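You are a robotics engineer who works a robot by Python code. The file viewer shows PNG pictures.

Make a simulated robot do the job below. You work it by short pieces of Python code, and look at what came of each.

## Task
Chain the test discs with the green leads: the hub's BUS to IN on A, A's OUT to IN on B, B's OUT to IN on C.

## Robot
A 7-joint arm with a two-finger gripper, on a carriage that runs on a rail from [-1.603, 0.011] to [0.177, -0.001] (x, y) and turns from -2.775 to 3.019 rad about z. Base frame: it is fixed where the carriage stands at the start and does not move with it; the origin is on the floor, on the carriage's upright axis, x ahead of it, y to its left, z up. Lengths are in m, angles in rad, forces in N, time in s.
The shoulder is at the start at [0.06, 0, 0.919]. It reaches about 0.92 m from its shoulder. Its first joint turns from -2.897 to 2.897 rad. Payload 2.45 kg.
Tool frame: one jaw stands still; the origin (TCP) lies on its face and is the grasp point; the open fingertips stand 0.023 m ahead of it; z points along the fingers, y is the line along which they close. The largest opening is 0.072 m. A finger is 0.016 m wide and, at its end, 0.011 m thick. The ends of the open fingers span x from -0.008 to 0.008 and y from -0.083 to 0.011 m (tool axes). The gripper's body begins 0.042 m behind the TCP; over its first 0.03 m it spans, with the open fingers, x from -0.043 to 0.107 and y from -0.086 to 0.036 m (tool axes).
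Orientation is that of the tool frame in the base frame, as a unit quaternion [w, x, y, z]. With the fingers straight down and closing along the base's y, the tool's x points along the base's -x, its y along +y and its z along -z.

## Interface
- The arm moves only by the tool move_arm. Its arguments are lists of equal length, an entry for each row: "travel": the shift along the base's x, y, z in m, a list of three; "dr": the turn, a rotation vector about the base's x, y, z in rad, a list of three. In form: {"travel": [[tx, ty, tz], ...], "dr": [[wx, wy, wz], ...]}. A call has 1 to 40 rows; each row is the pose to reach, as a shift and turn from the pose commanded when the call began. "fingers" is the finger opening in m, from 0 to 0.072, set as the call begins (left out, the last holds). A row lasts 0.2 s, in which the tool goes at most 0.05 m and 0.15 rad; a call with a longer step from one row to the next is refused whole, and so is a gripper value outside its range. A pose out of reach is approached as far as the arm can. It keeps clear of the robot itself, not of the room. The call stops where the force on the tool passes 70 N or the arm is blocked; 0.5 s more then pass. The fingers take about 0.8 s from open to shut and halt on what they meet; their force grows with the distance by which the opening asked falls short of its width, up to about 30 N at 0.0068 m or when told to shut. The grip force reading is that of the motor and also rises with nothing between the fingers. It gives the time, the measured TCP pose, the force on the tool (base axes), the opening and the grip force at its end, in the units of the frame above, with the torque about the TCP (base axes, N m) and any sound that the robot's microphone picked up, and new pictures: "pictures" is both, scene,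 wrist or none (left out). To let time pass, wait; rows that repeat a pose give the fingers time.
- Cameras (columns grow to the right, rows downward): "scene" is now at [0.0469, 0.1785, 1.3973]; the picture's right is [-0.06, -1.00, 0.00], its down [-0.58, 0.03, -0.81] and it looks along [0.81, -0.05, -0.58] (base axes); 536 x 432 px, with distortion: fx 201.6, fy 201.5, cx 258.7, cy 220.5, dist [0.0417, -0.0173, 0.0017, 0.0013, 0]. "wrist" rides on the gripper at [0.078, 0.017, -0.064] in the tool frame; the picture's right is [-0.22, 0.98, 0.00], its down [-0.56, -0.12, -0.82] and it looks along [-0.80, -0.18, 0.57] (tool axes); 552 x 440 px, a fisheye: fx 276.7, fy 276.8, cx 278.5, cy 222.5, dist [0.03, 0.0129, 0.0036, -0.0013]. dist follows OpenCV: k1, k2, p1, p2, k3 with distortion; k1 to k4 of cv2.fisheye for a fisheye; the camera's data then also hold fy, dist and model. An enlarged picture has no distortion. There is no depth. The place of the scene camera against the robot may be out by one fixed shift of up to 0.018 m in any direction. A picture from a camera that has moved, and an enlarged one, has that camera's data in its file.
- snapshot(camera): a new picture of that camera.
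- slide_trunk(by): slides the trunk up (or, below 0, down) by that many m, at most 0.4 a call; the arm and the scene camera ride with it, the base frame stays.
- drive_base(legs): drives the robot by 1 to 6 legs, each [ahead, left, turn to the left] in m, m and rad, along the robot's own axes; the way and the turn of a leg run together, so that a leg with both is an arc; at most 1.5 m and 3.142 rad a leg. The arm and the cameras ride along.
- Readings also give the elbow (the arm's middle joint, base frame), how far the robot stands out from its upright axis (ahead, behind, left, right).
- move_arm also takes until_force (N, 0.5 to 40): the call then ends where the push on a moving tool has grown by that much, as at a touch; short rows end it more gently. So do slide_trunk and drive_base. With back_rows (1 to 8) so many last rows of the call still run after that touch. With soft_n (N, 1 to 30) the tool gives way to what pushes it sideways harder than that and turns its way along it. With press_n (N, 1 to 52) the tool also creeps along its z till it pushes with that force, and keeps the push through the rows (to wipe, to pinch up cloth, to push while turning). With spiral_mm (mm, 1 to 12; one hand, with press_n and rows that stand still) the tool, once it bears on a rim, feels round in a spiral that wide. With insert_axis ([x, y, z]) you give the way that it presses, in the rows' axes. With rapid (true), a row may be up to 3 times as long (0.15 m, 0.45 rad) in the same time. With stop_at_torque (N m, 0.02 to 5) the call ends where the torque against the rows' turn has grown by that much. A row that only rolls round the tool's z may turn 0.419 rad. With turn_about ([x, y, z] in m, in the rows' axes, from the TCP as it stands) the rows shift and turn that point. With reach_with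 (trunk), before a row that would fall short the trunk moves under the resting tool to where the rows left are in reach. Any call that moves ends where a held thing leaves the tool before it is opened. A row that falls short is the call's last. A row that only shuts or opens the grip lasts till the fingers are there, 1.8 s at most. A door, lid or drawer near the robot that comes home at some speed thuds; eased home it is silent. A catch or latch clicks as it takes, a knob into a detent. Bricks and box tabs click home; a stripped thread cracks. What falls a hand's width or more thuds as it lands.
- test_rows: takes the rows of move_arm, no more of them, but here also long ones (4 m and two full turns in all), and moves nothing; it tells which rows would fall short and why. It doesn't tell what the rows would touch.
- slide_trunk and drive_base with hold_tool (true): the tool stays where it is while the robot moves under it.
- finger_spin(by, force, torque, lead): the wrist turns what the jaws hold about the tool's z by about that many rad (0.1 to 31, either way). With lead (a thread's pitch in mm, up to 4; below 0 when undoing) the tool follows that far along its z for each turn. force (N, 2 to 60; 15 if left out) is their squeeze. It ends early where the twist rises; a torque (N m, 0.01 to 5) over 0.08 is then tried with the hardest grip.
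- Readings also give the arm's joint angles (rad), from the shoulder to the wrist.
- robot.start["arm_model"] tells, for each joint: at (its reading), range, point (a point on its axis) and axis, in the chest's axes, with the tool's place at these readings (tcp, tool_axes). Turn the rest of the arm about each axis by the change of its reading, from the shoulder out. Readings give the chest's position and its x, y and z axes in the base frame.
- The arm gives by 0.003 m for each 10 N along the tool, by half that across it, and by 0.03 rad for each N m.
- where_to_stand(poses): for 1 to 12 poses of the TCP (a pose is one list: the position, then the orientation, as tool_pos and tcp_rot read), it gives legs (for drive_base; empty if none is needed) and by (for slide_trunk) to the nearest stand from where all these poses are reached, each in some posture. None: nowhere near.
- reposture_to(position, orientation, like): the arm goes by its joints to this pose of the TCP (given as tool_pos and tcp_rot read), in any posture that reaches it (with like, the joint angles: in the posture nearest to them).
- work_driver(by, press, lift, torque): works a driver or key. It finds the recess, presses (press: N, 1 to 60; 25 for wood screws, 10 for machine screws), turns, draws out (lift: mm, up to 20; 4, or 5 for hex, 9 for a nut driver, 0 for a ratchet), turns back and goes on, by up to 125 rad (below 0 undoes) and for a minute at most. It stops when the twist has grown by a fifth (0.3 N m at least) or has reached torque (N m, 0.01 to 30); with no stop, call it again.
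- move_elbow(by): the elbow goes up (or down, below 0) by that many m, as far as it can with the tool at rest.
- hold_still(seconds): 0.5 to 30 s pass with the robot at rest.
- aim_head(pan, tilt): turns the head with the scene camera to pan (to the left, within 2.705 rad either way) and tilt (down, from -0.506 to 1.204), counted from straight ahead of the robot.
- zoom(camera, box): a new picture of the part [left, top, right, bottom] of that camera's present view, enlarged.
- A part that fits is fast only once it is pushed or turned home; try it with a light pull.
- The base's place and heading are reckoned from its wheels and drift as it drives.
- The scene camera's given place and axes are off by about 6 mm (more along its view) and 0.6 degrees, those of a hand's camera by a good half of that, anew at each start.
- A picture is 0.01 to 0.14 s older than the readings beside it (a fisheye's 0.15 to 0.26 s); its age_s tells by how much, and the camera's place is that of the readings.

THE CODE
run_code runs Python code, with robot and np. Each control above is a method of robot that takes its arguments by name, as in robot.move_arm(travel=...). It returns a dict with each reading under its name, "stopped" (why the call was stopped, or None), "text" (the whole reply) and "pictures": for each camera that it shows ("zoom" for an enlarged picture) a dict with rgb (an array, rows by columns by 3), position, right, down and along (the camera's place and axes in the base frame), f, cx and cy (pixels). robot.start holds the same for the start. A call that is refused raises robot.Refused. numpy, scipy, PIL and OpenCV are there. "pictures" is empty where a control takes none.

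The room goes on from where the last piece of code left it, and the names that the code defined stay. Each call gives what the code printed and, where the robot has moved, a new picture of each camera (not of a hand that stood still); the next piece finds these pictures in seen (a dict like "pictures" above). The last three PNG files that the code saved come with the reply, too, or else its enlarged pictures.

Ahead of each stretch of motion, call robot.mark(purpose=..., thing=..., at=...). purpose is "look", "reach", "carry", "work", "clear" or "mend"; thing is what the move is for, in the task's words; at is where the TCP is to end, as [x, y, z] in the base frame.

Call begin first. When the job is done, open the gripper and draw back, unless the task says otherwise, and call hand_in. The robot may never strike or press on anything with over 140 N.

Request:
begin()

```text
The code runs in /workdir/runs/start0.
time_s: 0.0
tool_pos: [0.4747, 0.004, 1.1614]
tcp_rot: [-0.001, 0.0, 1.0, 0.0]
ft_force: [-0.4, 0.9, -0.2]
torque: [-0.02, 0.03, -0.03]
opening: 0.072
finger_force: 0.2
joint angles: [0.04, 0.127, 0.058, 1.478, -0.599, 1.862, -0.574]
elbow: [0.1491, -0.0018, 1.3163]
trunk travel left (down, up): [-0.402, 0.188]
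robot x, y, heading: [0.0005, -0.0019, 0.002]
stands out: [0.537, 1.814, 0.227, 0.218]
chest position: [-0.0011, 0.0006, 0.9182]
chest axes: [[1.0, 0.0, 0.0], [0.0, 1.0, 0.0], [0.0, 0.0, 1.0]]
head pan, tilt: [-0.058, 0.623]
at 0 s; pictures: scene, wrist
```

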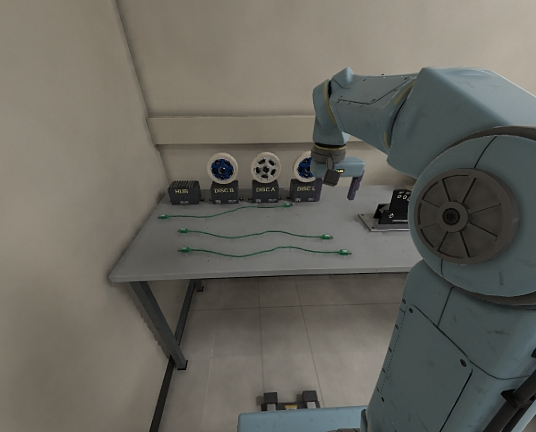

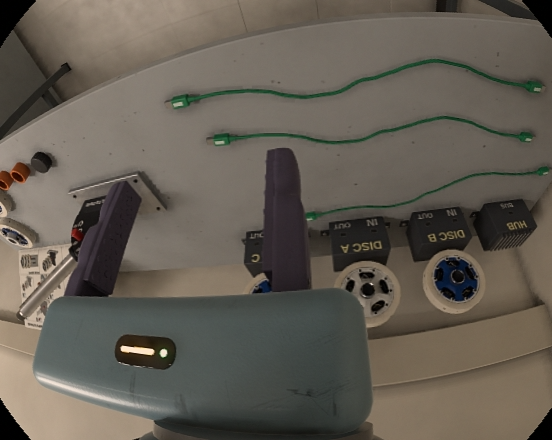

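```python
import pprint
s=robot.start
print({k:v for k,v in s.items() if k not in('pictures','text')})
for k,p in s['pictures'].items():
    print(k,{a:b for a,b in p.items() if a!='rgb'})
z1=robot.zoom(camera='scene',box=[150,140,370,290])
z2=robot.zoom(camera='scene',box=[160,165,250,225])
z3=robot.zoom(camera='scene',box=[240,165,330,225])
print({a:b for a,b in z1['pictures']['zoom'].items() if a!='rgb'}, z1['pictures']['zoom']['rgb'].shape)
```

```text
{'stopped': None, 'time_s': 0.0, 'tool_pos': [0.4747, 0.004, 1.1614], 'tcp_rot': [-0.001, 0.0, 1.0, 0.0], 'ft_force': [-0.4, 0.9, -0.2], 'torque': [-0.02, 0.03, -0.03], 'opening': 0.072, 'finger_force': 0.2, 'joint angles': [0.04, 0.127, 0.058, 1.478, -0.599, 1.862, -0.574], 'elbow': [0.1491, -0.0018, 1.3163], 'trunk travel left (down, up)': [-0.402, 0.188], 'robot x, y, heading': [0.0005, -0.0019, 0.002], 'stands out': [0.537, 1.814, 0.227, 0.218], 'chest position': [-0.0011, 0.0006, 0.9182], 'chest axes': [[1.0, 0.0, 0.0], [0.0, 1.0, 0.0], [0.0, 0.0, 1.0]], 'head pan, tilt': [-0.058, 0.623], 'arm_model': {'at': [0.03979, 0.12741, 0.0569, 1.47847, -0.599, 1.86192, -0.57474], 'range': [[-2.86234, 2.86234], [-1.46608, 2.05949], [-2.56563, 2.56563], [0.03491, 2.56563], [-2.86234, 2.86234], [-2.86234, 2.86234], [-3.00197, 3.00197]], 'point': [[0.06, 0.0, -0.1684], [0.06, 0.0, 0.0], [0.0755, -0.0006, 0.1208], [0.1495, -0.0014, 0.3977], [0.2545, 0.0002, 0.4324], [0.4747, 0.0039, 0.4247], [0.4747, 0.0039, 0.3547]], 'axis': [[0.0, 0.0, -1.0], [0.0397, 0.9992, 0.0], [0.127, -0.005, 0.9919], [-0.0168, 0.9998, 0.0072], [0.9992, 0.017, -0.0349], [0.4707, 0.7268, -0.5002], [0.0, 0.0, -1.0]], 'slides': [False, False, False, False, False, False, False], 'tcp': [0.4747, 0.0039, 0.2431], 'tool_axes': [[-1.0, 0.0, 0.0], [0.0, 1.0, 0.0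], [0.0, 0.0, -1.0]]}}
scene {'position': array([0.0469, 0.1785, 1.3973]), 'right': array([-0.0569, -0.9984,  0.    ]), 'down': array([-0.5819,  0.0332, -0.8126]), 'along': array([ 0.8112, -0.0462, -0.5829]), 'f': 201.6, 'cx': 258.7, 'cy': 220.5, 'fy': 201.5, 'dist': array([ 0.0417, -0.0173,  0.0017,  0.0013,  0.    ]), 'model': 'radial', 'age_s': 0.025}
wrist {'position': array([0.3953, 0.0203, 1.2259]), 'right': array([ 0.2175,  0.976 , -0.0015]), 'down': array([ 0.5596, -0.1234,  0.8195]), 'along': array([ 0.7996, -0.1792, -0.5731]), 'f': 276.7, 'cx': 278.5, 'cy': 222.5, 'fy': 276.8, 'dist': array([ 0.03  ,  0.0129,  0.0036, -0.0013]), 'model': 'fisheye', 'age_s': 0.217}
{'position': array([0.0469, 0.1785, 1.3973]), 'right': array([-0.0569, -0.9984,  0.    ]), 'down': array([-0.5819,  0.0332, -0.8126]), 'along': array([ 0.8112, -0.0462, -0.5829]), 'f': 496.2, 'cx': 265.3, 'cy': 230.6, 'age_s': 0.025} (434, 536, 3)
at 0 s; pictures: 002_zoom.png, 003_zoom.png, 004_zoom.png
```

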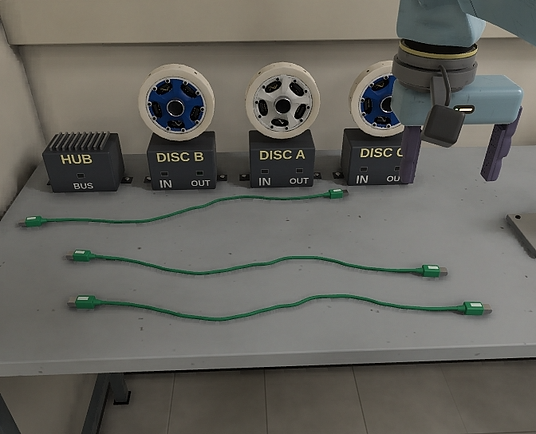

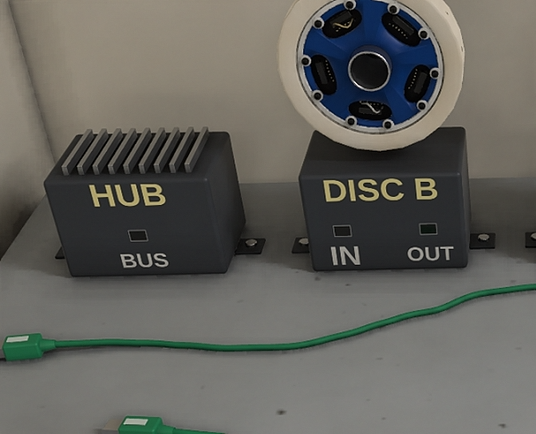

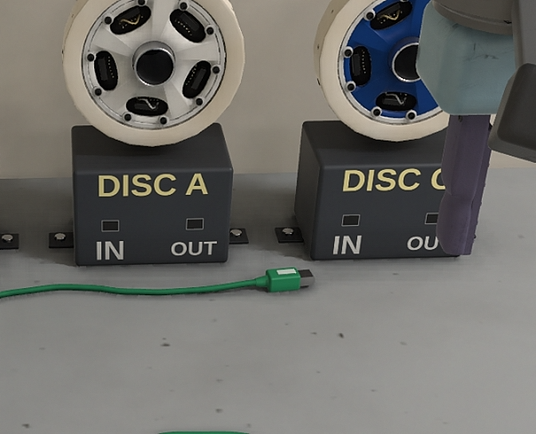

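```python
from PIL import Image
import cv2
def Z(cam,box):
    return robot.zoom(camera=cam,box=box)['pictures']['zoom']
def save(p,name,scale=1):
    im=p['rgb'] if isinstance(p,dict) else p
    if scale!=1: im=cv2.resize(im,None,fx=scale,fy=scale,interpolation=cv2.INTER_CUBIC)
    Image.fromarray(im).save(name)
a=Z('scene',[170,180,200,204]); b=Z('scene',[275,195,305,219]); c=Z('scene',[330,240,360,264]); d=Z('scene',[170,238,200,262])
print(a['rgb'].shape,a['f'])
def tile(ps,n=2):
    ims=[p['rgb'] if isinstance(p,dict) else p for p in ps]
    h=max(i.shape[0] for i in ims); w=max(i.shape[1] for i in ims)
    rows=(len(ims)+n-1)//n
    T=np.zeros((rows*h,n*w,3),np.uint8)
    for k,i in enumerate(ims):
        T[(k//n)*h:(k//n)*h+i.shape[0],(k%n)*w:(k%n)*w+i.shape[1]]=i
    return T
save(tile([a,b,c,d]),'t1.png')
e=Z('wrist',[150,75,240,160]); f=Z('wrist',[290,190,400,280]); g=Z('wrist',[400,180,540,280]); h=Z('wrist',[470,70,552,190])
save(tile([e,f,g,h]),'t2.png')
for p in (e,f,g,h): print({a:b for a,b in p.items() if a!='rgb'},p['rgb'].shape)
```

```text
(434, 536, 3) 2886.4
{'position': array([0.3953, 0.0203, 1.2259]), 'right': array([ 0.2175,  0.976 , -0.0015]), 'down': array([ 0.5596, -0.1234,  0.8195]), 'along': array([ 0.7996, -0.1792, -0.5731]), 'f': 1362.9, 'cx': 745.8, 'cy': 861.0, 'age_s': 0.217} (552, 552, 3)
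{'position': array([0.3953, 0.0203, 1.2259]), 'right': array([ 0.2175,  0.976 , -0.0015]), 'down': array([ 0.5596, -0.1234,  0.8195]), 'along': array([ 0.7996, -0.1792, -0.5731]), 'f': 1278.9, 'cx': -53.2, 'cy': 212.7, 'age_s': 0.217} (552, 552, 3)
{'position': array([0.3953, 0.0203, 1.2259]), 'right': array([ 0.2175,  0.976 , -0.0015]), 'down': array([ 0.5596, -0.1234,  0.8195]), 'along': array([ 0.7996, -0.1792, -0.5731]), 'f': 648.9, 'cx': -303.1, 'cy': 250.6, 'age_s': 0.217} (552, 552, 3)
{'position': array([0.3953, 0.0203, 1.2259]), 'right': array([ 0.2175,  0.976 , -0.0015]), 'down': array([ 0.5596, -0.1234,  0.8195]), 'along': array([ 0.7996, -0.1792, -0.5731]), 'f': 696.1, 'cx': -566.6, 'cy': 635.5, 'age_s': 0.217} (552, 552, 3)
at 0 s; pictures: t1.png, t2.png
```

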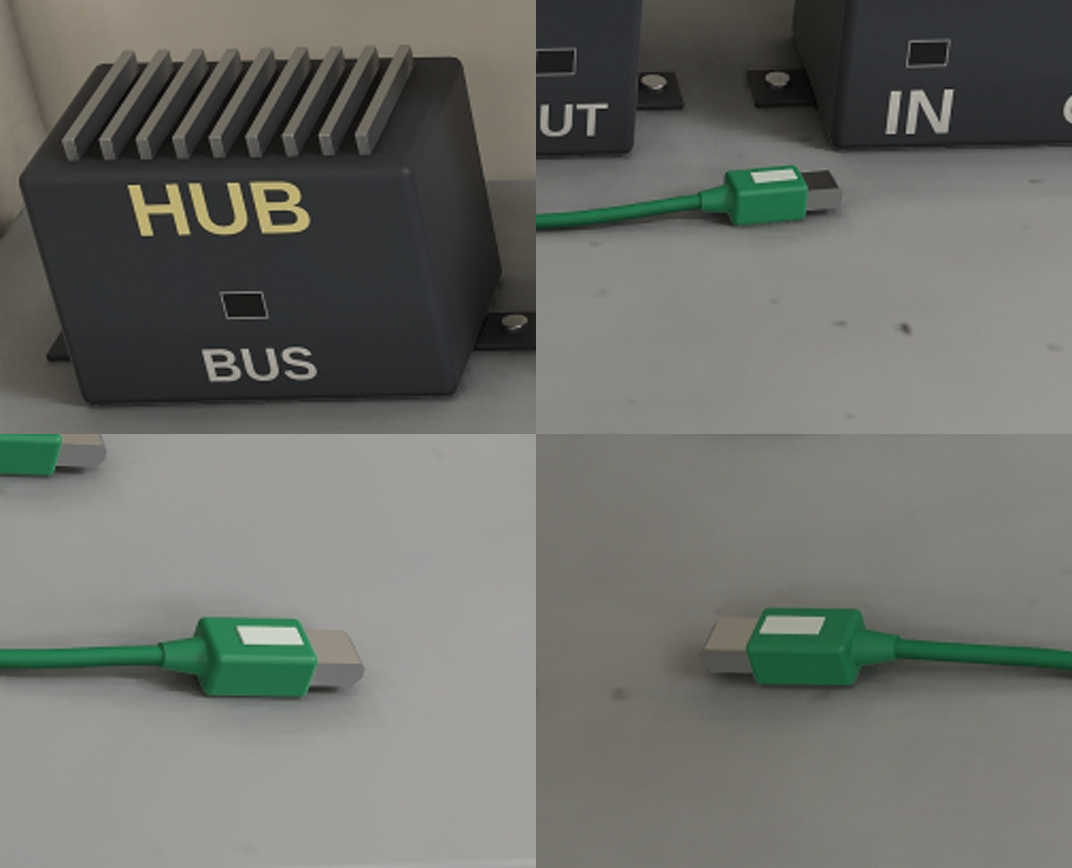

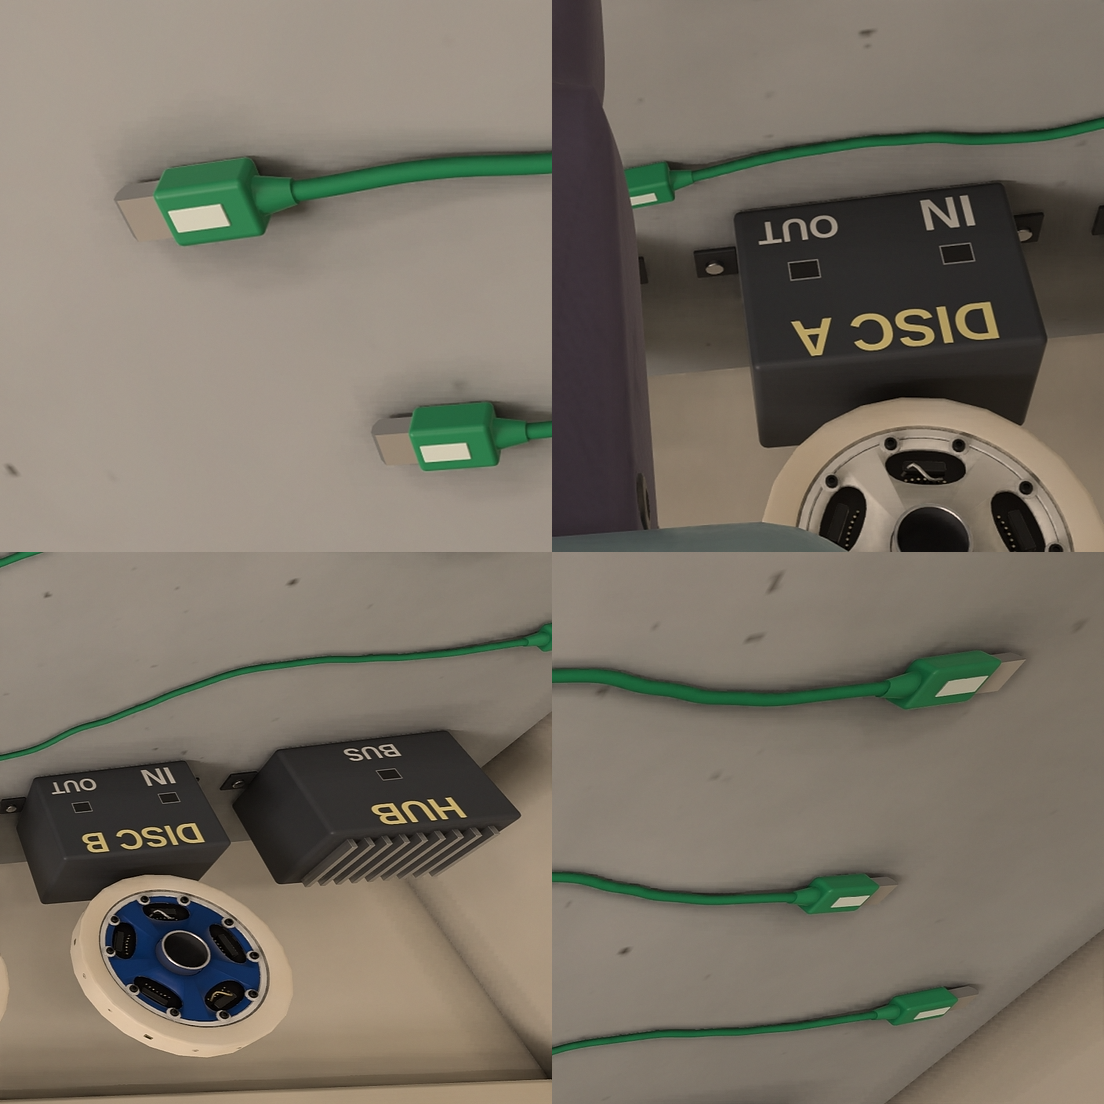

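```python
from scipy.spatial.transform import Rotation as Rot
def camR(p): return np.array([p['right'],p['down'],p['along']]).T
def ray(p,u,v):
    f=p['f']; fy=p.get('fy',f)
    if 'dist' in p:
        K=np.array([[f,0,p['cx']],[0,fy,p['cy']],[0,0,1.]])
        pt=np.array([[[u,v]]],float)
        if p['model']=='fisheye': x,y=cv2.fisheye.undistortPoints(pt,K,np.array(p['dist'],float))[0,0]
        else: x,y=cv2.undistortPoints(pt,K,np.array(p['dist'],float))[0,0]
    else: x,y=(u-p['cx'])/f,(v-p['cy'])/fy
    d=camR(p)@np.array([x,y,1.]); return d/np.linalg.norm(d)
def proj(p,X):
    c=camR(p).T@(np.array(X,float)-p['position']); f=p['f']; fy=p.get('fy',f)
    K=np.array([[f,0,p['cx']],[0,fy,p['cy']],[0,0,1.]])
    if 'dist' in p:
        if p['model']=='fisheye': return cv2.fisheye.projectPoints(c.reshape(1,1,3),np.zeros(3),np.zeros(3),K,np.array(p['dist'],float))[0][0,0]
        return cv2.projectPoints(c.reshape(1,1,3),np.zeros(3),np.zeros(3),K,np.array(p['dist'],float))[0][0,0]
    return np.array([f*c[0]/c[2]+p['cx'],fy*c[1]/c[2]+p['cy']])
def tri(obs):
    A=np.zeros((3,3));b=np.zeros(3)
    for p,u,v in obs:
        d=ray(p,u,v);M=np.eye(3)-np.outer(d,d);A+=M;b+=M@p['position']
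    X=np.linalg.solve(A,b)
    return X,[np.linalg.norm(np.cross(X-p['position'],ray(p,u,v))) for p,u,v in obs]
def onz(p,u,v,z):
    d=ray(p,u,v); return p['position']+d*(z-p['position'][2])/d[2]
S0=robot.start['pictures']['scene']; W0=robot.start['pictures']['wrist']
np.set_printoptions(precision=4,suppress=True)
print('nearR label',tri([(c,270,635-434),(e,198,218)]))
print('nearL label',tri([(d,792-536,625-434),(h,959-552,687-552)]))
print('hub',tri([(a,244,305),(g,389,774-552)]))
zz=z3['pictures']['zoom']; zy=z2['pictures']['zoom']
print('A in',tri([(zz,111,226),(f,957-552,253)]))
print('A out',tri([(zz,195,224),(f,804-552,270)]))
print('B in',tri([(zy,342,231),(g,169,798-552)]))
print('B out',tri([(zy,428,229),(g,82,807-552)]))
def ZC(cam,u,v,w):
    return Z(cam,[u-w/2,v-w/2*0.8,u+w/2,v+w/2*0.8])
socks_px=[]
for p,u,v in [(a,244,305),(zy,342,231),(zy,428,229),(zz,111,226),(zz,195,224),(zz,351,220)]:
    X=p['position']+ray(p,u,v); socks_px.append(proj(S0,X))
SZ=[ZC('scene',u,v,12) for u,v in socks_px]
save(tile(SZ,3),'t1.png')
```

```text
nearR label (array([ 0.553 , -0.1588,  0.8886]), [np.float64(0.0012785276204977795), np.float64(0.001278527620497615)])
nearL label (array([0.6199, 0.4252, 0.8623]), [np.float64(0.005699099233050292), np.float64(0.005699099233050072)])
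hub (array([0.9629, 0.5076, 0.8878]), [np.float64(0.0053384170522102785), np.float64(0.005338417052210283)])
A in (array([0.9595, 0.126 , 0.887 ]), [np.float64(0.005573413323246921), np.float64(0.005573413323247075)])
A out (array([0.961 , 0.0527, 0.8859]), [np.float64(0.0056237948733457496), np.float64(0.005623794873346003)])
B in (array([0.9629, 0.336 , 0.8869]), [np.float64(0.005280229259805991), np.float64(0.005280229259806223)])
B out (array([0.9624, 0.2628, 0.8865]), [np.float64(0.0055061662501954736), np.float64(0.005506166250195738)])
at 0 s; pictures: t1.png
```

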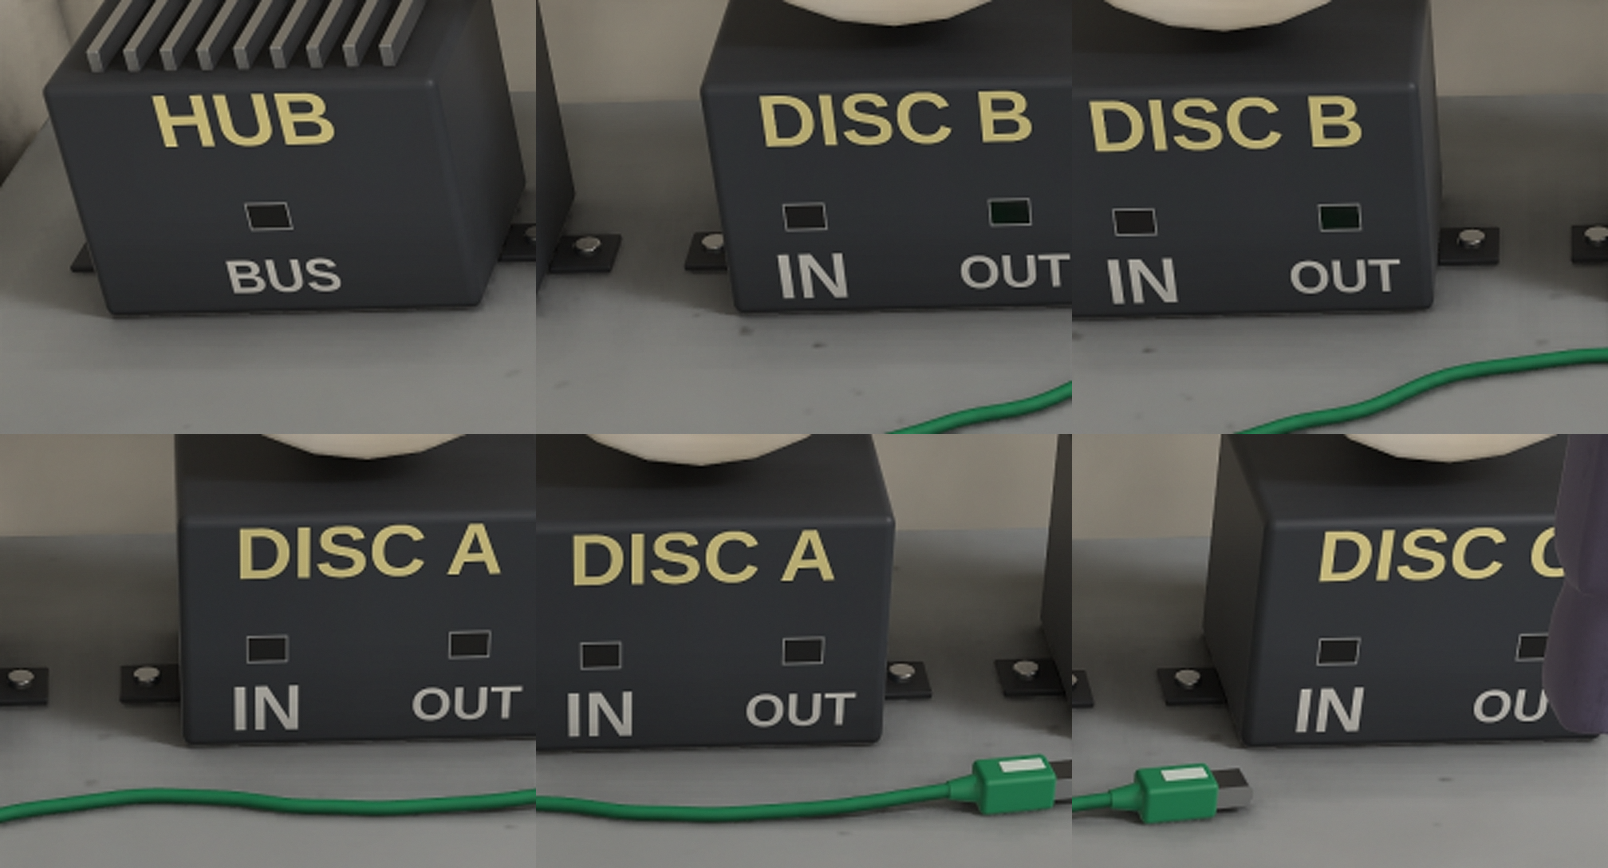

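```python
def ZC(cam,u,v,w):
    W,H=(536,432) if cam=='scene' else (552,440)
    h=w*0.8 if cam=='scene' else w
    l=min(max(u-w/2,0),W-w); t=min(max(v-h/2,0),H-h)
    r=robot.zoom(camera=cam,box=[float(l),float(t),float(l+w),float(t+h)])
    return r['pictures']['zoom']
r=robot.zoom(camera='scene',box=[290,110,390,210]); print(r.keys(), r['text'])
G0=r['pictures']['zoom']; save(G0,'t3.png',2)
zb=z1['pictures']['zoom']
pl_s={'1L':(83,299),'1R':(474,306),'2L':(82,253),'2R':(431,269),'3L':(32,219),'3R':(336,191)}
pl_w={'1L':(535,89),'1R':(178,103),'2L':(527,138),'2R':(220,141),'3L':(544,172),'3R':(310,217)}
sk_w={'HUB':(500,212),'Bin':(455,221),'Bout':(422,224),'Ain':(374,231),'Aout':(343,234)}
V0={}
for k,(u,v) in pl_s.items():
    uu,vv=proj(S0,zb['position']+ray(zb,u,v)); V0['scene',k]=ZC('scene',uu,vv,36)
for k,(uu,vv) in zip(['HUB','Bin','Bout','Ain','Aout','Cin'],socks_px): V0['scene',k]=ZC('scene',uu,vv,36)
for k,(u,v) in {**pl_w,**sk_w}.items(): V0['wrist',k]=ZC('wrist',u,v,36)
save(tile([V0['scene',k] for k in pl_s],3),'t1.png')
save(tile([V0['wrist',k] for k in list(pl_w)+list(sk_w)],4),'t2.png',0.75)
for k,p in V0.items(): print(k,p['f'],p['cx'],p['cy'],p['along'])
```

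```text
dict_keys(['stopped', 'text', '4.38 times; it has an f, cx and cy of its own', 'pictures']) 4.38 times; it has an f, cx and cy of its own
('scene', '1L') 2886.4 1327.1 -181.3 [ 0.8112 -0.0462 -0.5829]
('scene', '1R') 2886.4 -945.1 -222.2 [ 0.8112 -0.0462 -0.5829]
('scene', '2L') 2886.4 1333.5 86.0 [ 0.8112 -0.0462 -0.5829]
('scene', '2R') 2886.4 -694.3 -6.5 [ 0.8112 -0.0462 -0.5829]
('scene', '3L') 2886.4 1624.5 283.2 [ 0.8112 -0.0462 -0.5829]
('scene', '3R') 2886.4 -143.7 447.2 [ 0.8112 -0.0462 -0.5829]
('scene', 'HUB') 2886.4 1342.5 535.9 [ 0.8112 -0.0462 -0.5829]
('scene', 'Bin') 2886.4 855.6 548.0 [ 0.8112 -0.0462 -0.5829]
('scene', 'Bout') 2886.4 650.1 551.9 [ 0.8112 -0.0462 -0.5829]
('scene', 'Ain') 2886.4 270.5 559.5 [ 0.8112 -0.0462 -0.5829]
('scene', 'Aout') 2886.4 69.5 564.6 [ 0.8112 -0.0462 -0.5829]
('scene', 'Cin') 2886.4 -303.8 574.8 [ 0.8112 -0.0462 -0.5829]
('wrist', '1L') 1313.2 -1554.4 1236.6 [ 0.7996 -0.1792 -0.5731]
('wrist', '1R') 2059.2 1112.1 1268.9 [ 0.7996 -0.1792 -0.5731]
('wrist', '2L') 1625.0 -1752.1 971.3 [ 0.7996 -0.1792 -0.5731]
('wrist', '2R') 2059.2 733.6 912.2 [ 0.7996 -0.1792 -0.5731]
('wrist', '3L') 1680.7 -1865.9 705.9 [ 0.7996 -0.1792 -0.5731]
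('wrist', '3R') 2059.2 39.2 317.5 [ 0.7996 -0.1792 -0.5731]
('wrist', 'HUB') 2059.2 -1787.0 377.4 [ 0.7996 -0.1792 -0.5731]
('wrist', 'Bin') 2059.2 -1231.8 288.8 [ 0.7996 -0.1792 -0.5731]
('wrist', 'Bout') 2059.2 -893.6 263.3 [ 0.7996 -0.1792 -0.5731]
('wrist', 'Ain') 2059.2 -465.9 208.5 [ 0.7996 -0.1792 -0.5731]
('wrist', 'Aout') 2059.2 -215.4 187.7 [ 0.7996 -0.1792 -0.5731]
at 0 s; pictures: t3.png, t1.png, t2.png
```

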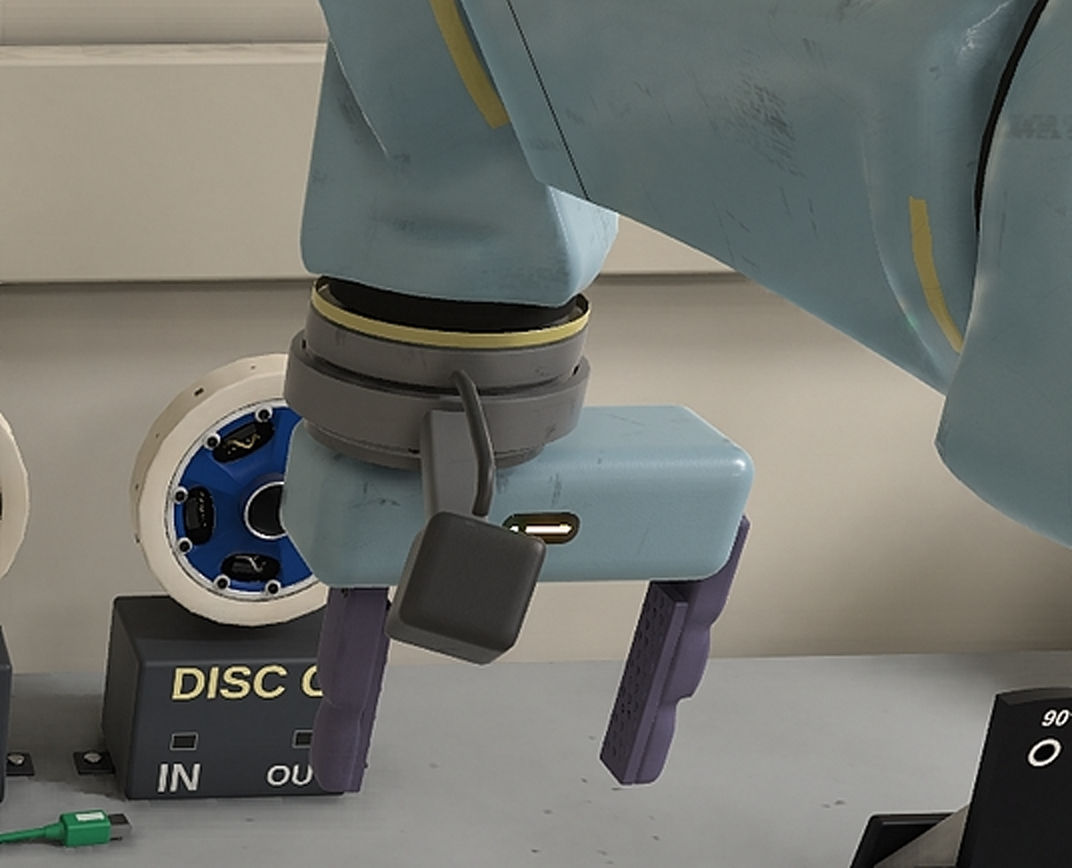

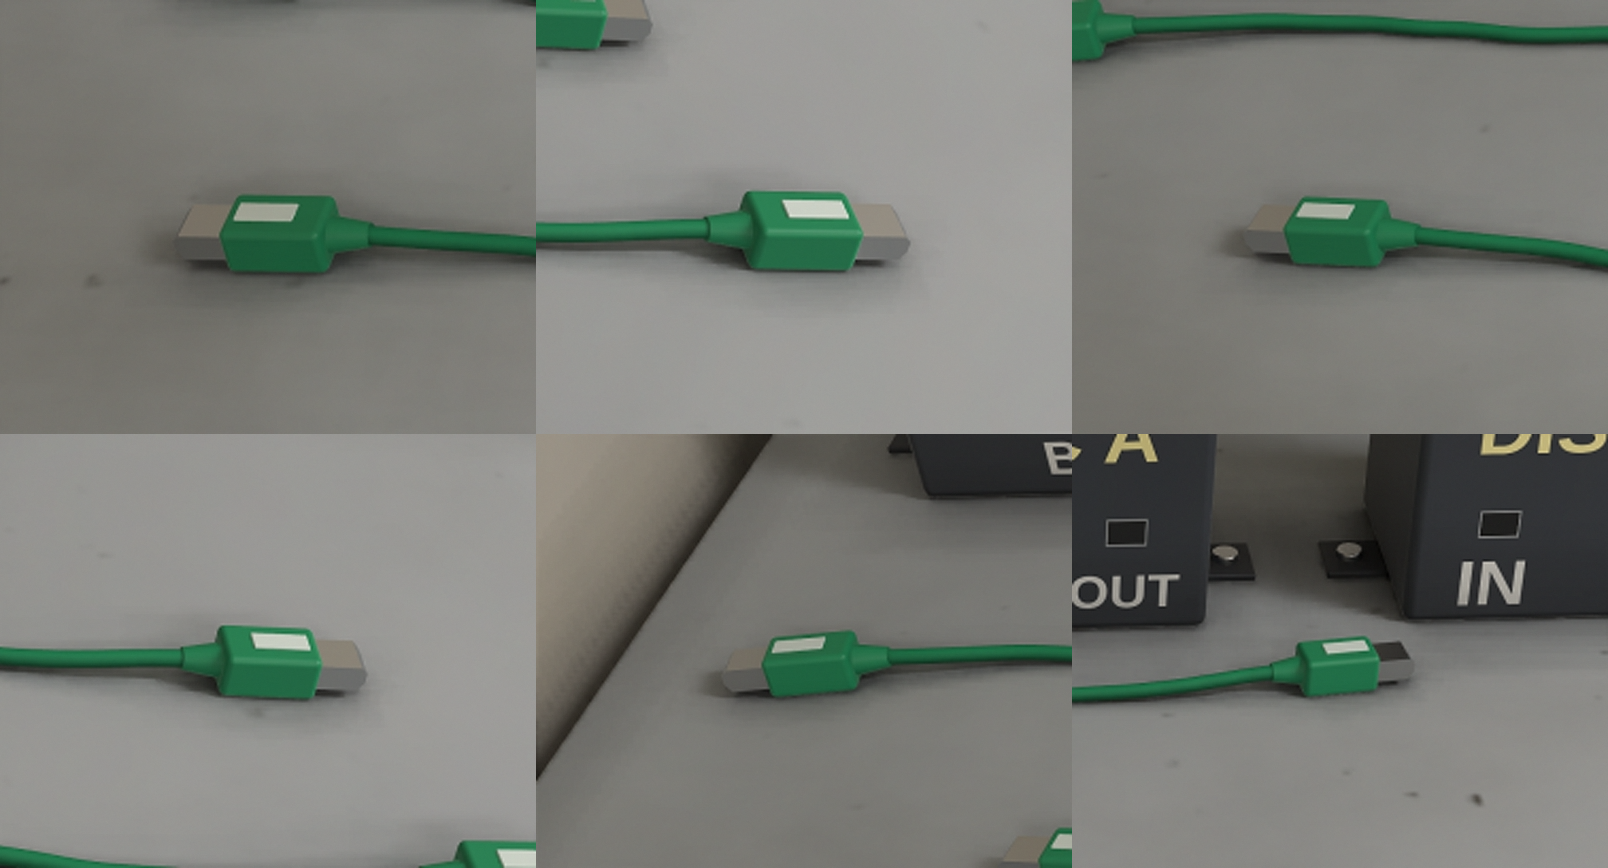

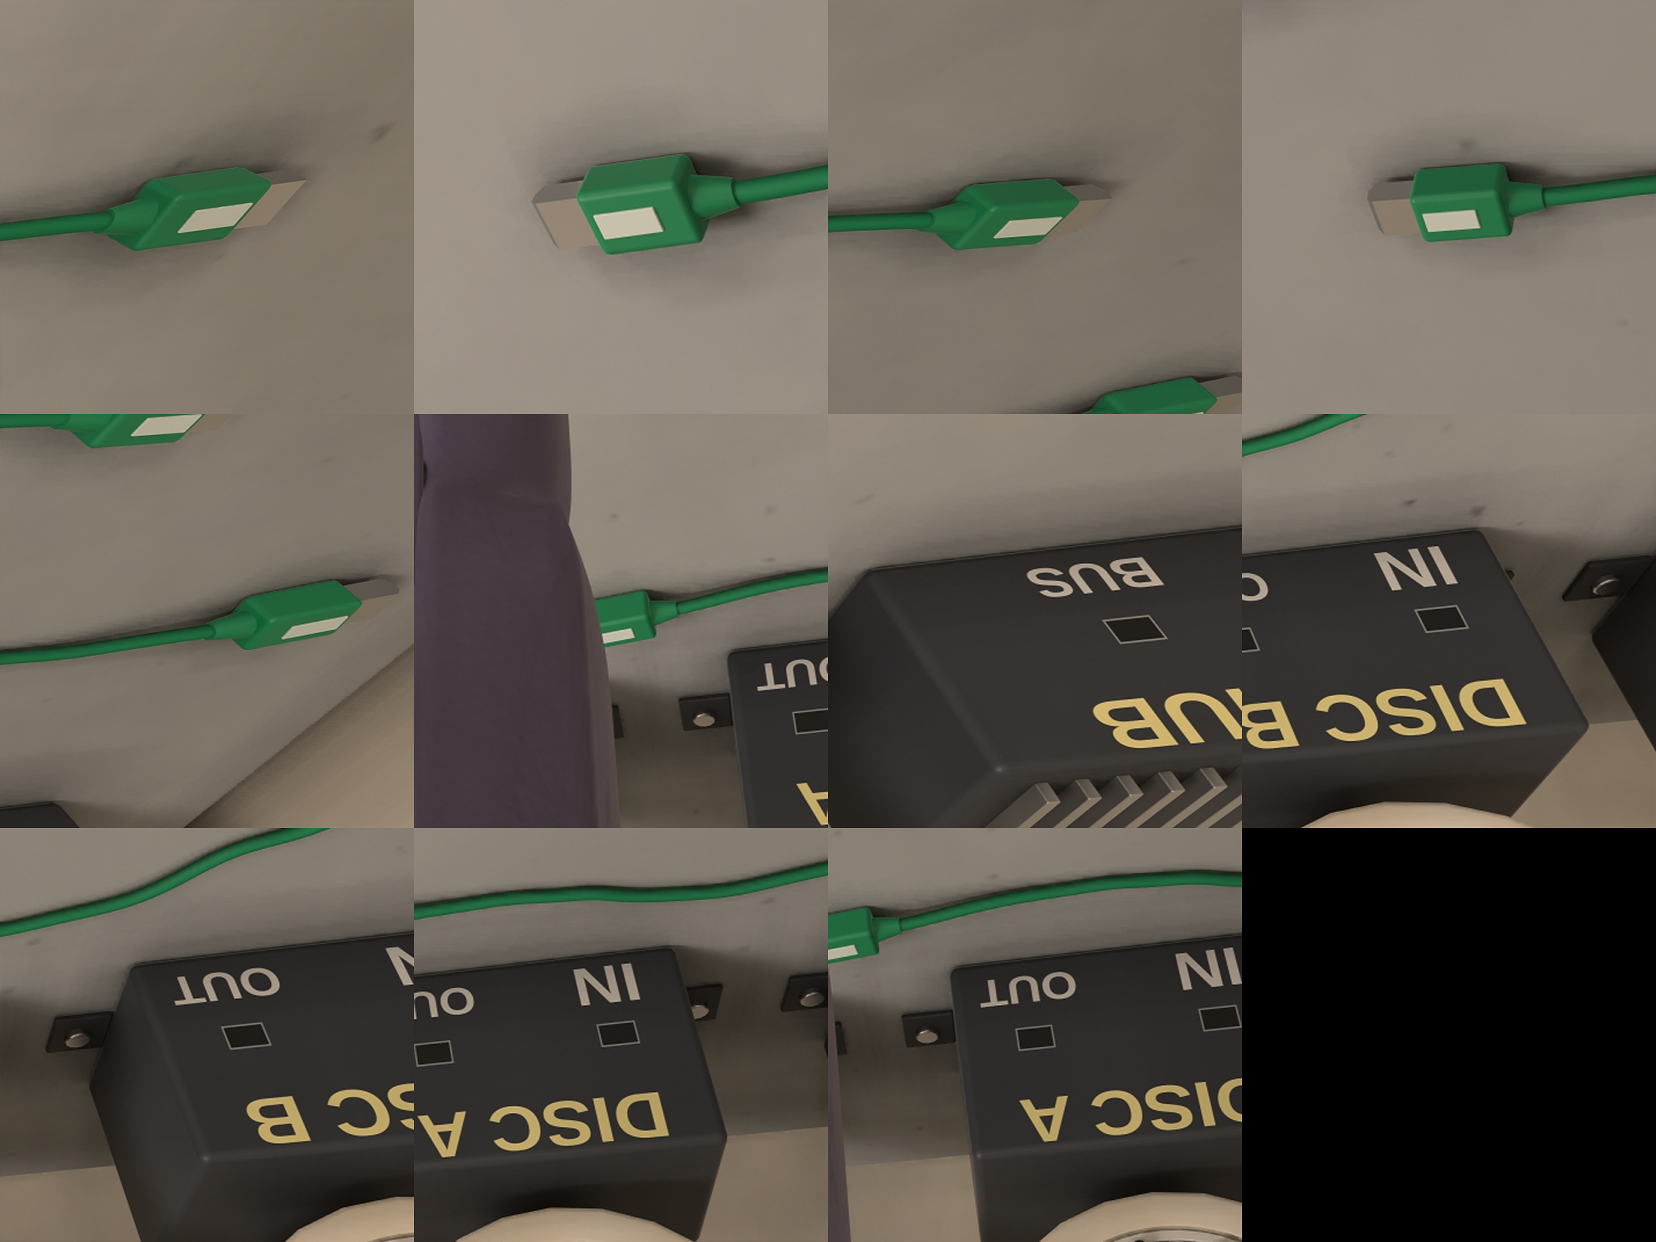

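```python
from scipy.optimize import least_squares
from scipy.ndimage import map_coordinates, gaussian_filter
def quad_from_mask(m):
    cs,_=cv2.findContours(m.astype(np.uint8),cv2.RETR_EXTERNAL,cv2.CHAIN_APPROX_NONE)
    c=cv2.convexHull(max(cs,key=cv2.contourArea))
    for e in np.linspace(0.01,0.12,40):
        q=cv2.approxPolyDP(c,e*cv2.arcLength(c,True),True)
        if len(q)==4: return q[:,0,:].astype(float)
    return None
def refine_quad(g,q,mode,R=4):
    for it in range(3):
        L=[];cen=q.mean(0)
        for i in range(4):
            a,b=q[i],q[(i+1)%4];t=(b-a)/np.linalg.norm(b-a);n=np.array([t[1],-t[0]])
            if n@((a+b)/2-cen)<0:n=-n
            pts=[]
            for s in np.linspace(0.2,0.8,15):
                c=a+(b-a)*s;o=np.linspace(-R,R,20*R+1);P=c+o[:,None]*n
                v=map_coordinates(g,[P[:,1],P[:,0]],order=1)
                w=-np.gradient(v) if mode=='edge' else v-max(v[0],v[-1])
                w=np.clip(w-0.4*w.max(),0,None)
                if w.sum()>0: pts.append(c+n*(w@o)/w.sum())
            pts=np.array(pts);m=pts.mean(0);d=np.linalg.svd(pts-m)[2][0];nn=np.array([d[1],-d[0]]);L.append((nn,nn@m))
        q=np.array([np.linalg.solve(np.array([L[i-1][0],L[i][0]]),[L[i-1][1],L[i][1]]) for i in range(4)])
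    return q
def green(im):
    im=im.astype(float); return (im[...,1]>im[...,0]*1.35+8)&(im[...,1]>im[...,2]*1.1)
def find_label(p,near=None):
    im=p['rgb'];G=green(im);n,lab,st,cen=cv2.connectedComponentsWithStats((~G).astype(np.uint8),connectivity=4)
    H,W=G.shape; near=np.array([W/2,H/2]) if near is None else near
    best=None
    for i in range(1,n):
        x,y,w,h,a=st[i]
        if x==0 or y==0 or x+w==W or y+h==H or a<150: continue
        if im[lab==i].mean()<110: continue
        d=np.linalg.norm(cen[i]-near)
        if best is None or d<best[0]: best=(d,i)
    if best is None: return None
    q=quad_from_mask(lab==best[1])
    if q is None: return None
    return refine_quad(gaussian_filter(im.astype(float)@[.3,.59,.11],0.7),q,'edge',3)
def find_socket(p,near=None):
    g=gaussian_filter(p['rgb'].astype(float).mean(2),0.6);H,W=g.shape
    near=np.array([W/2,H/2]) if near is None else near
    bg=cv2.medianBlur(g.astype(np.uint8),21).astype(float)
    M=(g>bg+6)
    n,lab,st,cen=cv2.connectedComponentsWithStats((~M).astype(np.uint8),connectivity=4);best=None
    for i in range(1,n):
        x,y,w,h,a=st[i]
        if x==0 or y==0 or x+w==W or y+h==H or a<400: continue
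        q=quad_from_mask(lab==i)
        if q is None or cv2.contourArea(q.astype(np.float32))<0.8*a: continue
        d=np.linalg.norm(cen[i]-near)
        if best is None or d<best[0]: best=(d,q,a)
    if best is None: return None
    return refine_quad(g,best[1],'ridge',max(4,int(np.sqrt(best[2])/10)))
def draw(p,q):
    im=p['rgb'].copy()
    if q is not None:
        for u,v in q: cv2.circle(im,(int(round(u*16)),int(round(v*16))),32,(255,0,0),-1,cv2.LINE_AA,4)
    return im
Q0={}
for k,p in V0.items():
    try: Q0[k]=find_label(p) if k[1][0] in '123' else find_socket(p)
    except Exception as ex: Q0[k]=None
    print(k,None if Q0[k] is None else Q0[k].mean(0))
save(tile([draw(V0[k],Q0[k])[120:380,130:400] for k in V0],6),'t1.png')
def toolR(yaw,tilt,camup=True):
    # plug points along yaw; fingers lean forward by tilt from straight down
    fw=np.array([np.cos(yaw),np.sin(yaw),0]);up=np.array([0,0,1.])
    z=fw*np.sin(tilt)-up*np.cos(tilt);x=fw*np.cos(tilt)+up*np.sin(tilt)
    if not camup:x=-x
    return np.array([x,np.cross(z,x),z]).T
def quat(R):
    q=Rot.from_matrix(R).as_quat();return [float(q[3]),float(q[0]),float(q[1]),float(q[2])]
def Rq(q): return Rot.from_quat([q[1],q[2],q[3],q[0]]).as_matrix()
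for t in (25,35,45,50,55,60):
    r=robot.where_to_stand(poses=[[0.935,0.50,0.897]+quat(toolR(0,np.radians(t)))]); print(t,r['text'])
```

```text
('scene', '1L') [265.5048 211.8688]
('scene', '1R') [279.3076 208.5938]
('scene', '2L') [253.1249 210.4292]
('scene', '2R') [280.5164 207.0314]
('scene', '3L') [262.2186 210.5007]
('scene', '3R') [273.4051 212.4662]
('scene', 'HUB') [267.4636 215.79  ]
('scene', 'Bin') [267.9572 217.3911]
('scene', 'Bout') [267.4759 216.1238]
('scene', 'Ain') [265.7311 215.3742]
('scene', 'Aout') [267.3645 215.5859]
('scene', 'Cin') [267.1455 217.5905]
('wrist', '1L') [286.2409 290.1764]
('wrist', '1R') [285.0829 297.3599]
('wrist', '2L') None
('wrist', '2R') [278.5767 294.2304]
('wrist', '3L') None
('wrist', '3R') None
('wrist', 'HUB') [408.5836 286.81  ]
('wrist', 'Bin') [265.583  272.8743]
('wrist', 'Bout') [327.7825 276.878 ]
('wrist', 'Ain') [271.7318 273.908 ]
('wrist', 'Aout') [276.1002 279.3477]
25 legs: None
by: None
35 legs: None
by: None
45 legs: None
by: None
50 legs: None
by: None
55 legs: None
by: None
60 legs: None
by: None
at 0 s; pictures: scene, wrist, t1.png
```

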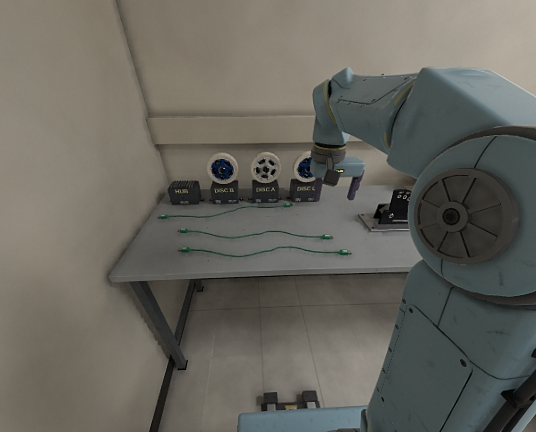

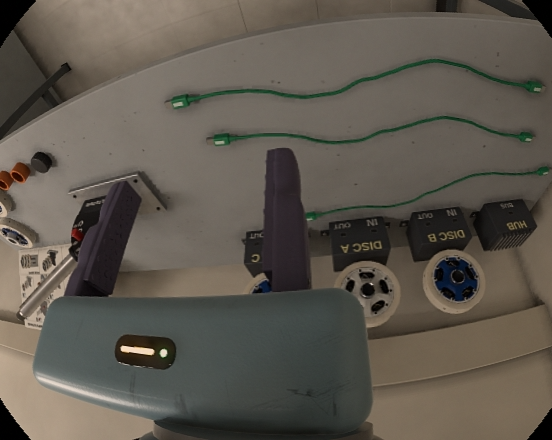

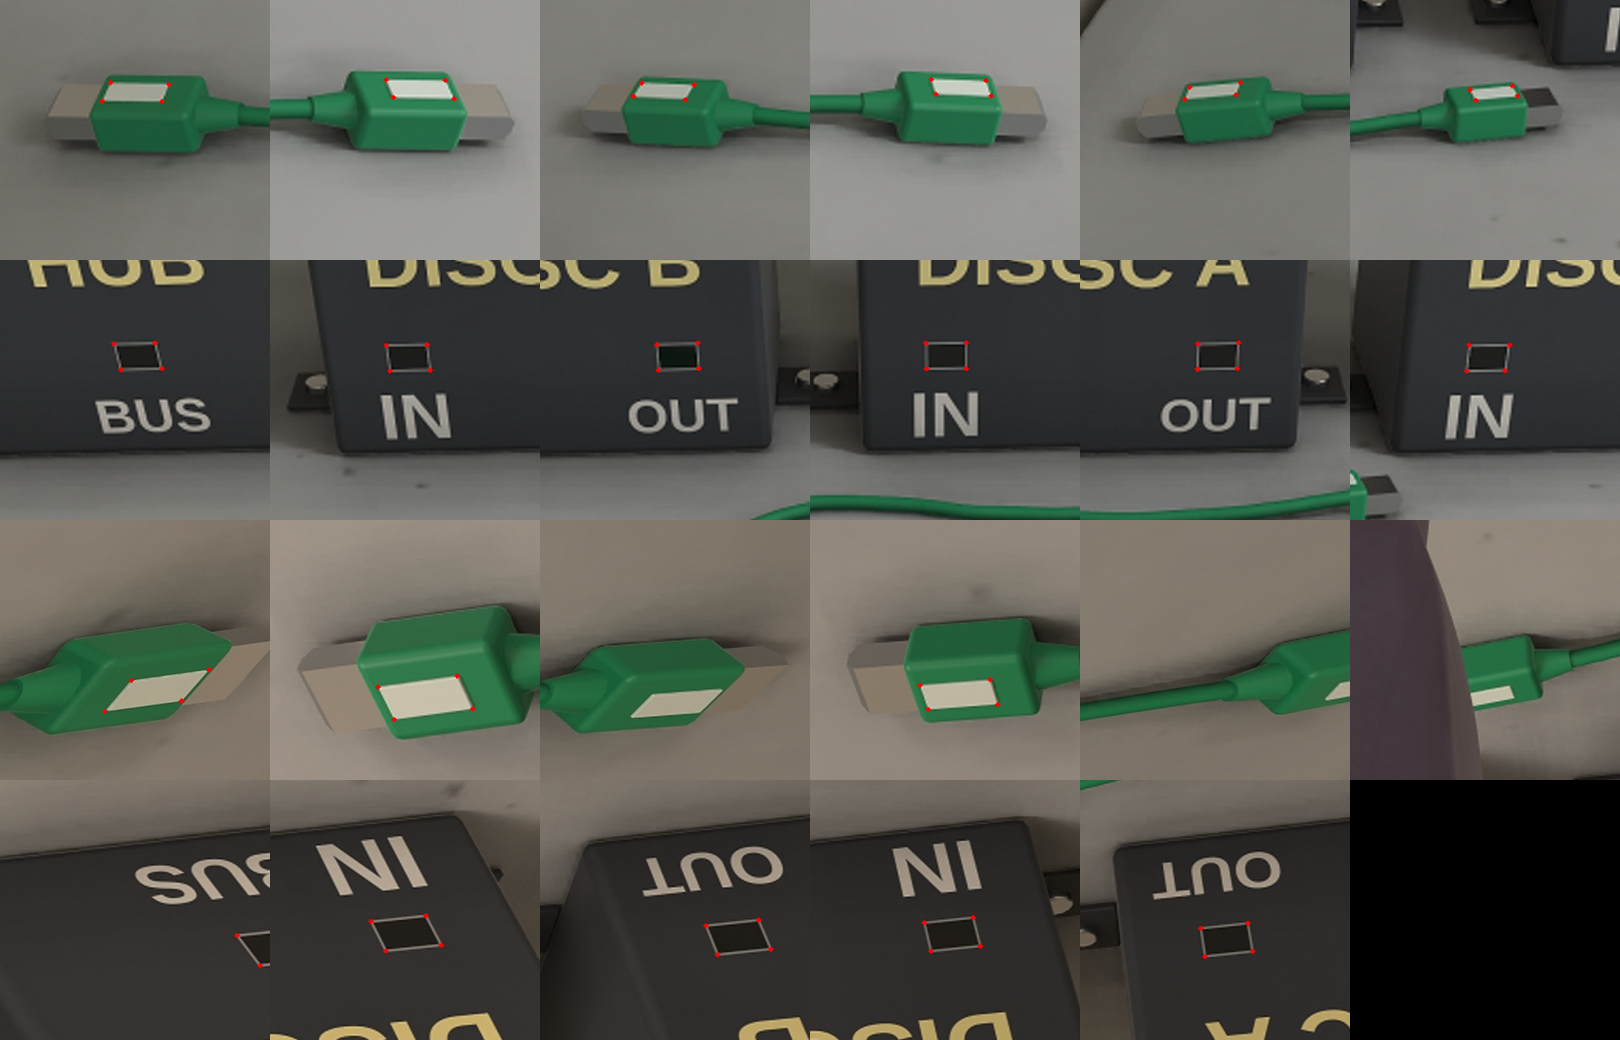

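```python
SK=['HUB','Bin','Bout','Ain','Aout','Cin']; PL=['1L','1R','2L','2R','3L','3R']
OBS=[]
def meta(p): return {k:v for k,v in p.items() if k!='rgb'}
for k,q in Q0.items():
    if q is not None: OBS.append(dict(view=0,cam=k[0],p=meta(V0[k]),obj=k[1],q=q))
P={'wrist':np.zeros(6),'scene':np.zeros(6),'ssize':np.array([0.015,0.011]),'lsize':np.array([0.016,0.008]),'zs':np.array([0.887]),'zl':np.array([0.86]),'syaw':np.array([0.0])}
for k in SK: P[k]=np.r_[onz(V0['scene',k],*Q0['scene',k].mean(0),0.887),0]
for k in PL: P[k]=np.r_[onz(V0['scene',k],*Q0['scene',k].mean(0),0.86),np.pi/2 if k[1]=='L' else -np.pi/2]
def corners(P,k):
    x=P[k];fw=np.array([np.cos(x[3]),np.sin(x[3]),0]);lf=np.array([-fw[1],fw[0],0]);up=np.array([0,0,1.])
    if k[0] in '123': a,b=fw*P['lsize'][0]/2,lf*P['lsize'][1]/2
    else: a,b=lf*P['ssize'][0]/2,up*P['ssize'][1]/2
    return x[:3]+np.array([a+b,a-b,-a-b,-a+b])
def corr(p,cam,view=None,PP=None):
    PP=PP or P; e=PP[cam].copy()
    if (view,cam) in PP: e=e+PP[view,cam]
    U,_,Vt=np.linalg.svd(camR(p));R=U@Vt
    R2=R@Rot.from_rotvec(e[3:]).as_matrix();o=dict(p);o['position']=p['position']+R@e[:3];o['right'],o['down'],o['along']=R2.T
    return o
def projN(p,X):
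    c=(np.atleast_2d(X)-p['position'])@camR(p);return c[:,:2]/c[:,2:]*p['f']+[p['cx'],p['cy']]
def order(q,m):
    best=None
    for qq in (q,q[::-1]):
        for s in range(4):
            r=np.roll(qq,s,0);e=np.sum(((r-r.mean(0))-(m-m.mean(0)))**2)
            if best is None or e<best[0]:best=(e,r)
    return best[1]
VSIG={}
def BA(verbose=True):
    global P,COV
    for o in OBS:
        P.setdefault((o['view'],o['cam']),np.zeros(6))
        o['q']=order(o['q'],projN(corr(o['p'],o['cam'],o['view']),corners(P,o['obj'])))
    keys=list(P);idx=np.cumsum([0]+[len(P[k]) for k in keys])
    un=lambda x:{k:x[idx[i]:idx[i+1]] for i,k in enumerate(keys)}
    def res(x):
        Q=un(x);r=[]
        for o in OBS: r.append(((projN(corr(o['p'],o['cam'],o['view'],Q),corners(Q,o['obj']))-o['q'])/o.get('s',0.6)).ravel())
        r.append(Q['wrist']/([.0035]*3+[.006]*3));r.append(Q['scene']/([.011]*3+[.0105]*3))
        for k in keys:
            if isinstance(k,tuple):
                a,b=VSIG.get(k,(.0003,.001));r.append(Q[k]/([a]*3+[b]*3))
            elif k in SK: r.append([(Q[k][2]-Q['zs'][0])/.0003,(Q[k][3]-Q['syaw'][0])/.03])
            elif k[0] in '123': r.append([(Q[k][2]-Q['zl'][0])/.0003])
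        for a,b in (('Ain','Aout'),('Bin','Bout')):
            d=Q[a]-Q[b];r.append([d[3]/.001,(d[0]*np.cos(Q[a][3])+d[1]*np.sin(Q[a][3]))/.0001])
        return np.concatenate(r)
    s=least_squares(res,np.concatenate([P[k] for k in keys]),x_scale=0.001,loss='soft_l1',f_scale=2.5)
    P=un(s.x);sd=un(np.sqrt(np.diag(np.linalg.pinv(s.jac.T@s.jac))));COV=sd
    e=s.fun[:8*len(OBS)].reshape(-1,8)
    print('rms',np.sqrt((e**2).mean()),'worst',[(o['view'],o['cam'],o['obj'],round(float(np.abs(x).max()),1)) for o,x in zip(OBS,e) if np.abs(x).max()>3])
    if verbose:
        for k in keys: print(k,P[k],'+-',sd[k])
BA()
AM=robot.start['arm_model'];q0=np.array(AM['at']);AX=np.array(AM['axis']);AX/=np.linalg.norm(AX,axis=1)[:,None];PT=np.array(AM['point']);RG=np.array(AM['range'])
def FK(q):
    R=np.eye(3);t=np.zeros(3);pts=[]
    for i in range(7):
        pts.append(R@PT[i]+t)
        Ri=Rot.from_rotvec(AX[i]*(q[i]-q0[i])).as_matrix();t=t+R@(PT[i]-Ri@PT[i]);R=R@Ri
    return R@np.array(AM['tcp'])+t,R@np.array(AM['tool_axes']).T,np.array(pts)
for e in (0.035,0.2,0.3,0.4,0.6,0.8):
    q=q0.copy();q[3]=e;pts=FK(q)[2];print(e,np.linalg.norm(pts[5]-pts[1]))
```

```text
rms 0.5852230859961278 worst []
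wrist [ 0.0005  0.0007 -0.0001  0.004  -0.0005 -0.0004] +- [0.0034 0.0034 0.0035 0.0038 0.0043 0.0032]
scene [ 0.0043  0.0075  0.0002 -0.0048  0.0009  0.0011] +- [0.0051 0.0042 0.0104 0.0039 0.0045 0.0032]
ssize [0.0143 0.0103] +- [0.0004 0.0003]
lsize [0.0156 0.0065] +- [0.0004 0.0002]
zs [0.8863] +- [0.0106]
zl [0.8594] +- [0.0112]
syaw [-0.0194] +- [0.0144]
HUB [ 0.9518  0.5006  0.8862 -0.0178] +- [0.0169 0.0137 0.0106 0.0127]
Bin [ 0.9494  0.3301  0.8863 -0.0131] +- [0.0168 0.0094 0.0106 0.0076]
Bout [ 0.9485  0.2578  0.8864 -0.0131] +- [0.0167 0.0077 0.0106 0.0076]
Ain [ 0.947   0.1235  0.8862 -0.0193] +- [0.0166 0.0052 0.0106 0.0086]
Aout [ 0.9456  0.051   0.8865 -0.0193] +- [0.0166 0.0046 0.0106 0.0087]
Cin [ 0.9441 -0.0836  0.8863 -0.0339] +- [0.0166 0.0056 0.0106 0.0231]
1L [0.6147 0.4223 0.8594 1.5019] +- [0.0081 0.0113 0.0112 0.0079]
1R [ 0.5655 -0.1752  0.8594 -1.6501] +- [0.0068 0.0068 0.0111 0.0078]
2L [0.731  0.4552 0.8594 1.4422] +- [0.0112 0.0123 0.0112 0.0153]
2R [ 0.6552 -0.1393  0.8594 -1.6907] +- [0.0089 0.0061 0.0112 0.0093]
3L [0.8413 0.5719 0.8594 1.6741] +- [0.0142 0.0155 0.0112 0.0184]
3R [ 0.9075 -0.0236  0.8594 -1.4371] +- [0.0158 0.0047 0.0112 0.0205]
(0, 'scene') [ 0.  0.  0. -0.  0.  0.] +- [0.0003 0.0003 0.0003 0.001  0.001  0.001 ]
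(0, 'wrist') [ 0.      0.     -0.      0.0001 -0.     -0.    ] +- [0.0003 0.0003 0.0003 0.001  0.001  0.001 ]
0.035 0.7311809516793493
0.2 0.7339981620540487
0.3 0.733305247482974
0.4 0.7308020309756802
0.6 0.720395336130729
0.8 0.7028861025854516
at 0 s; pictures: none, as the robot has not moved
```

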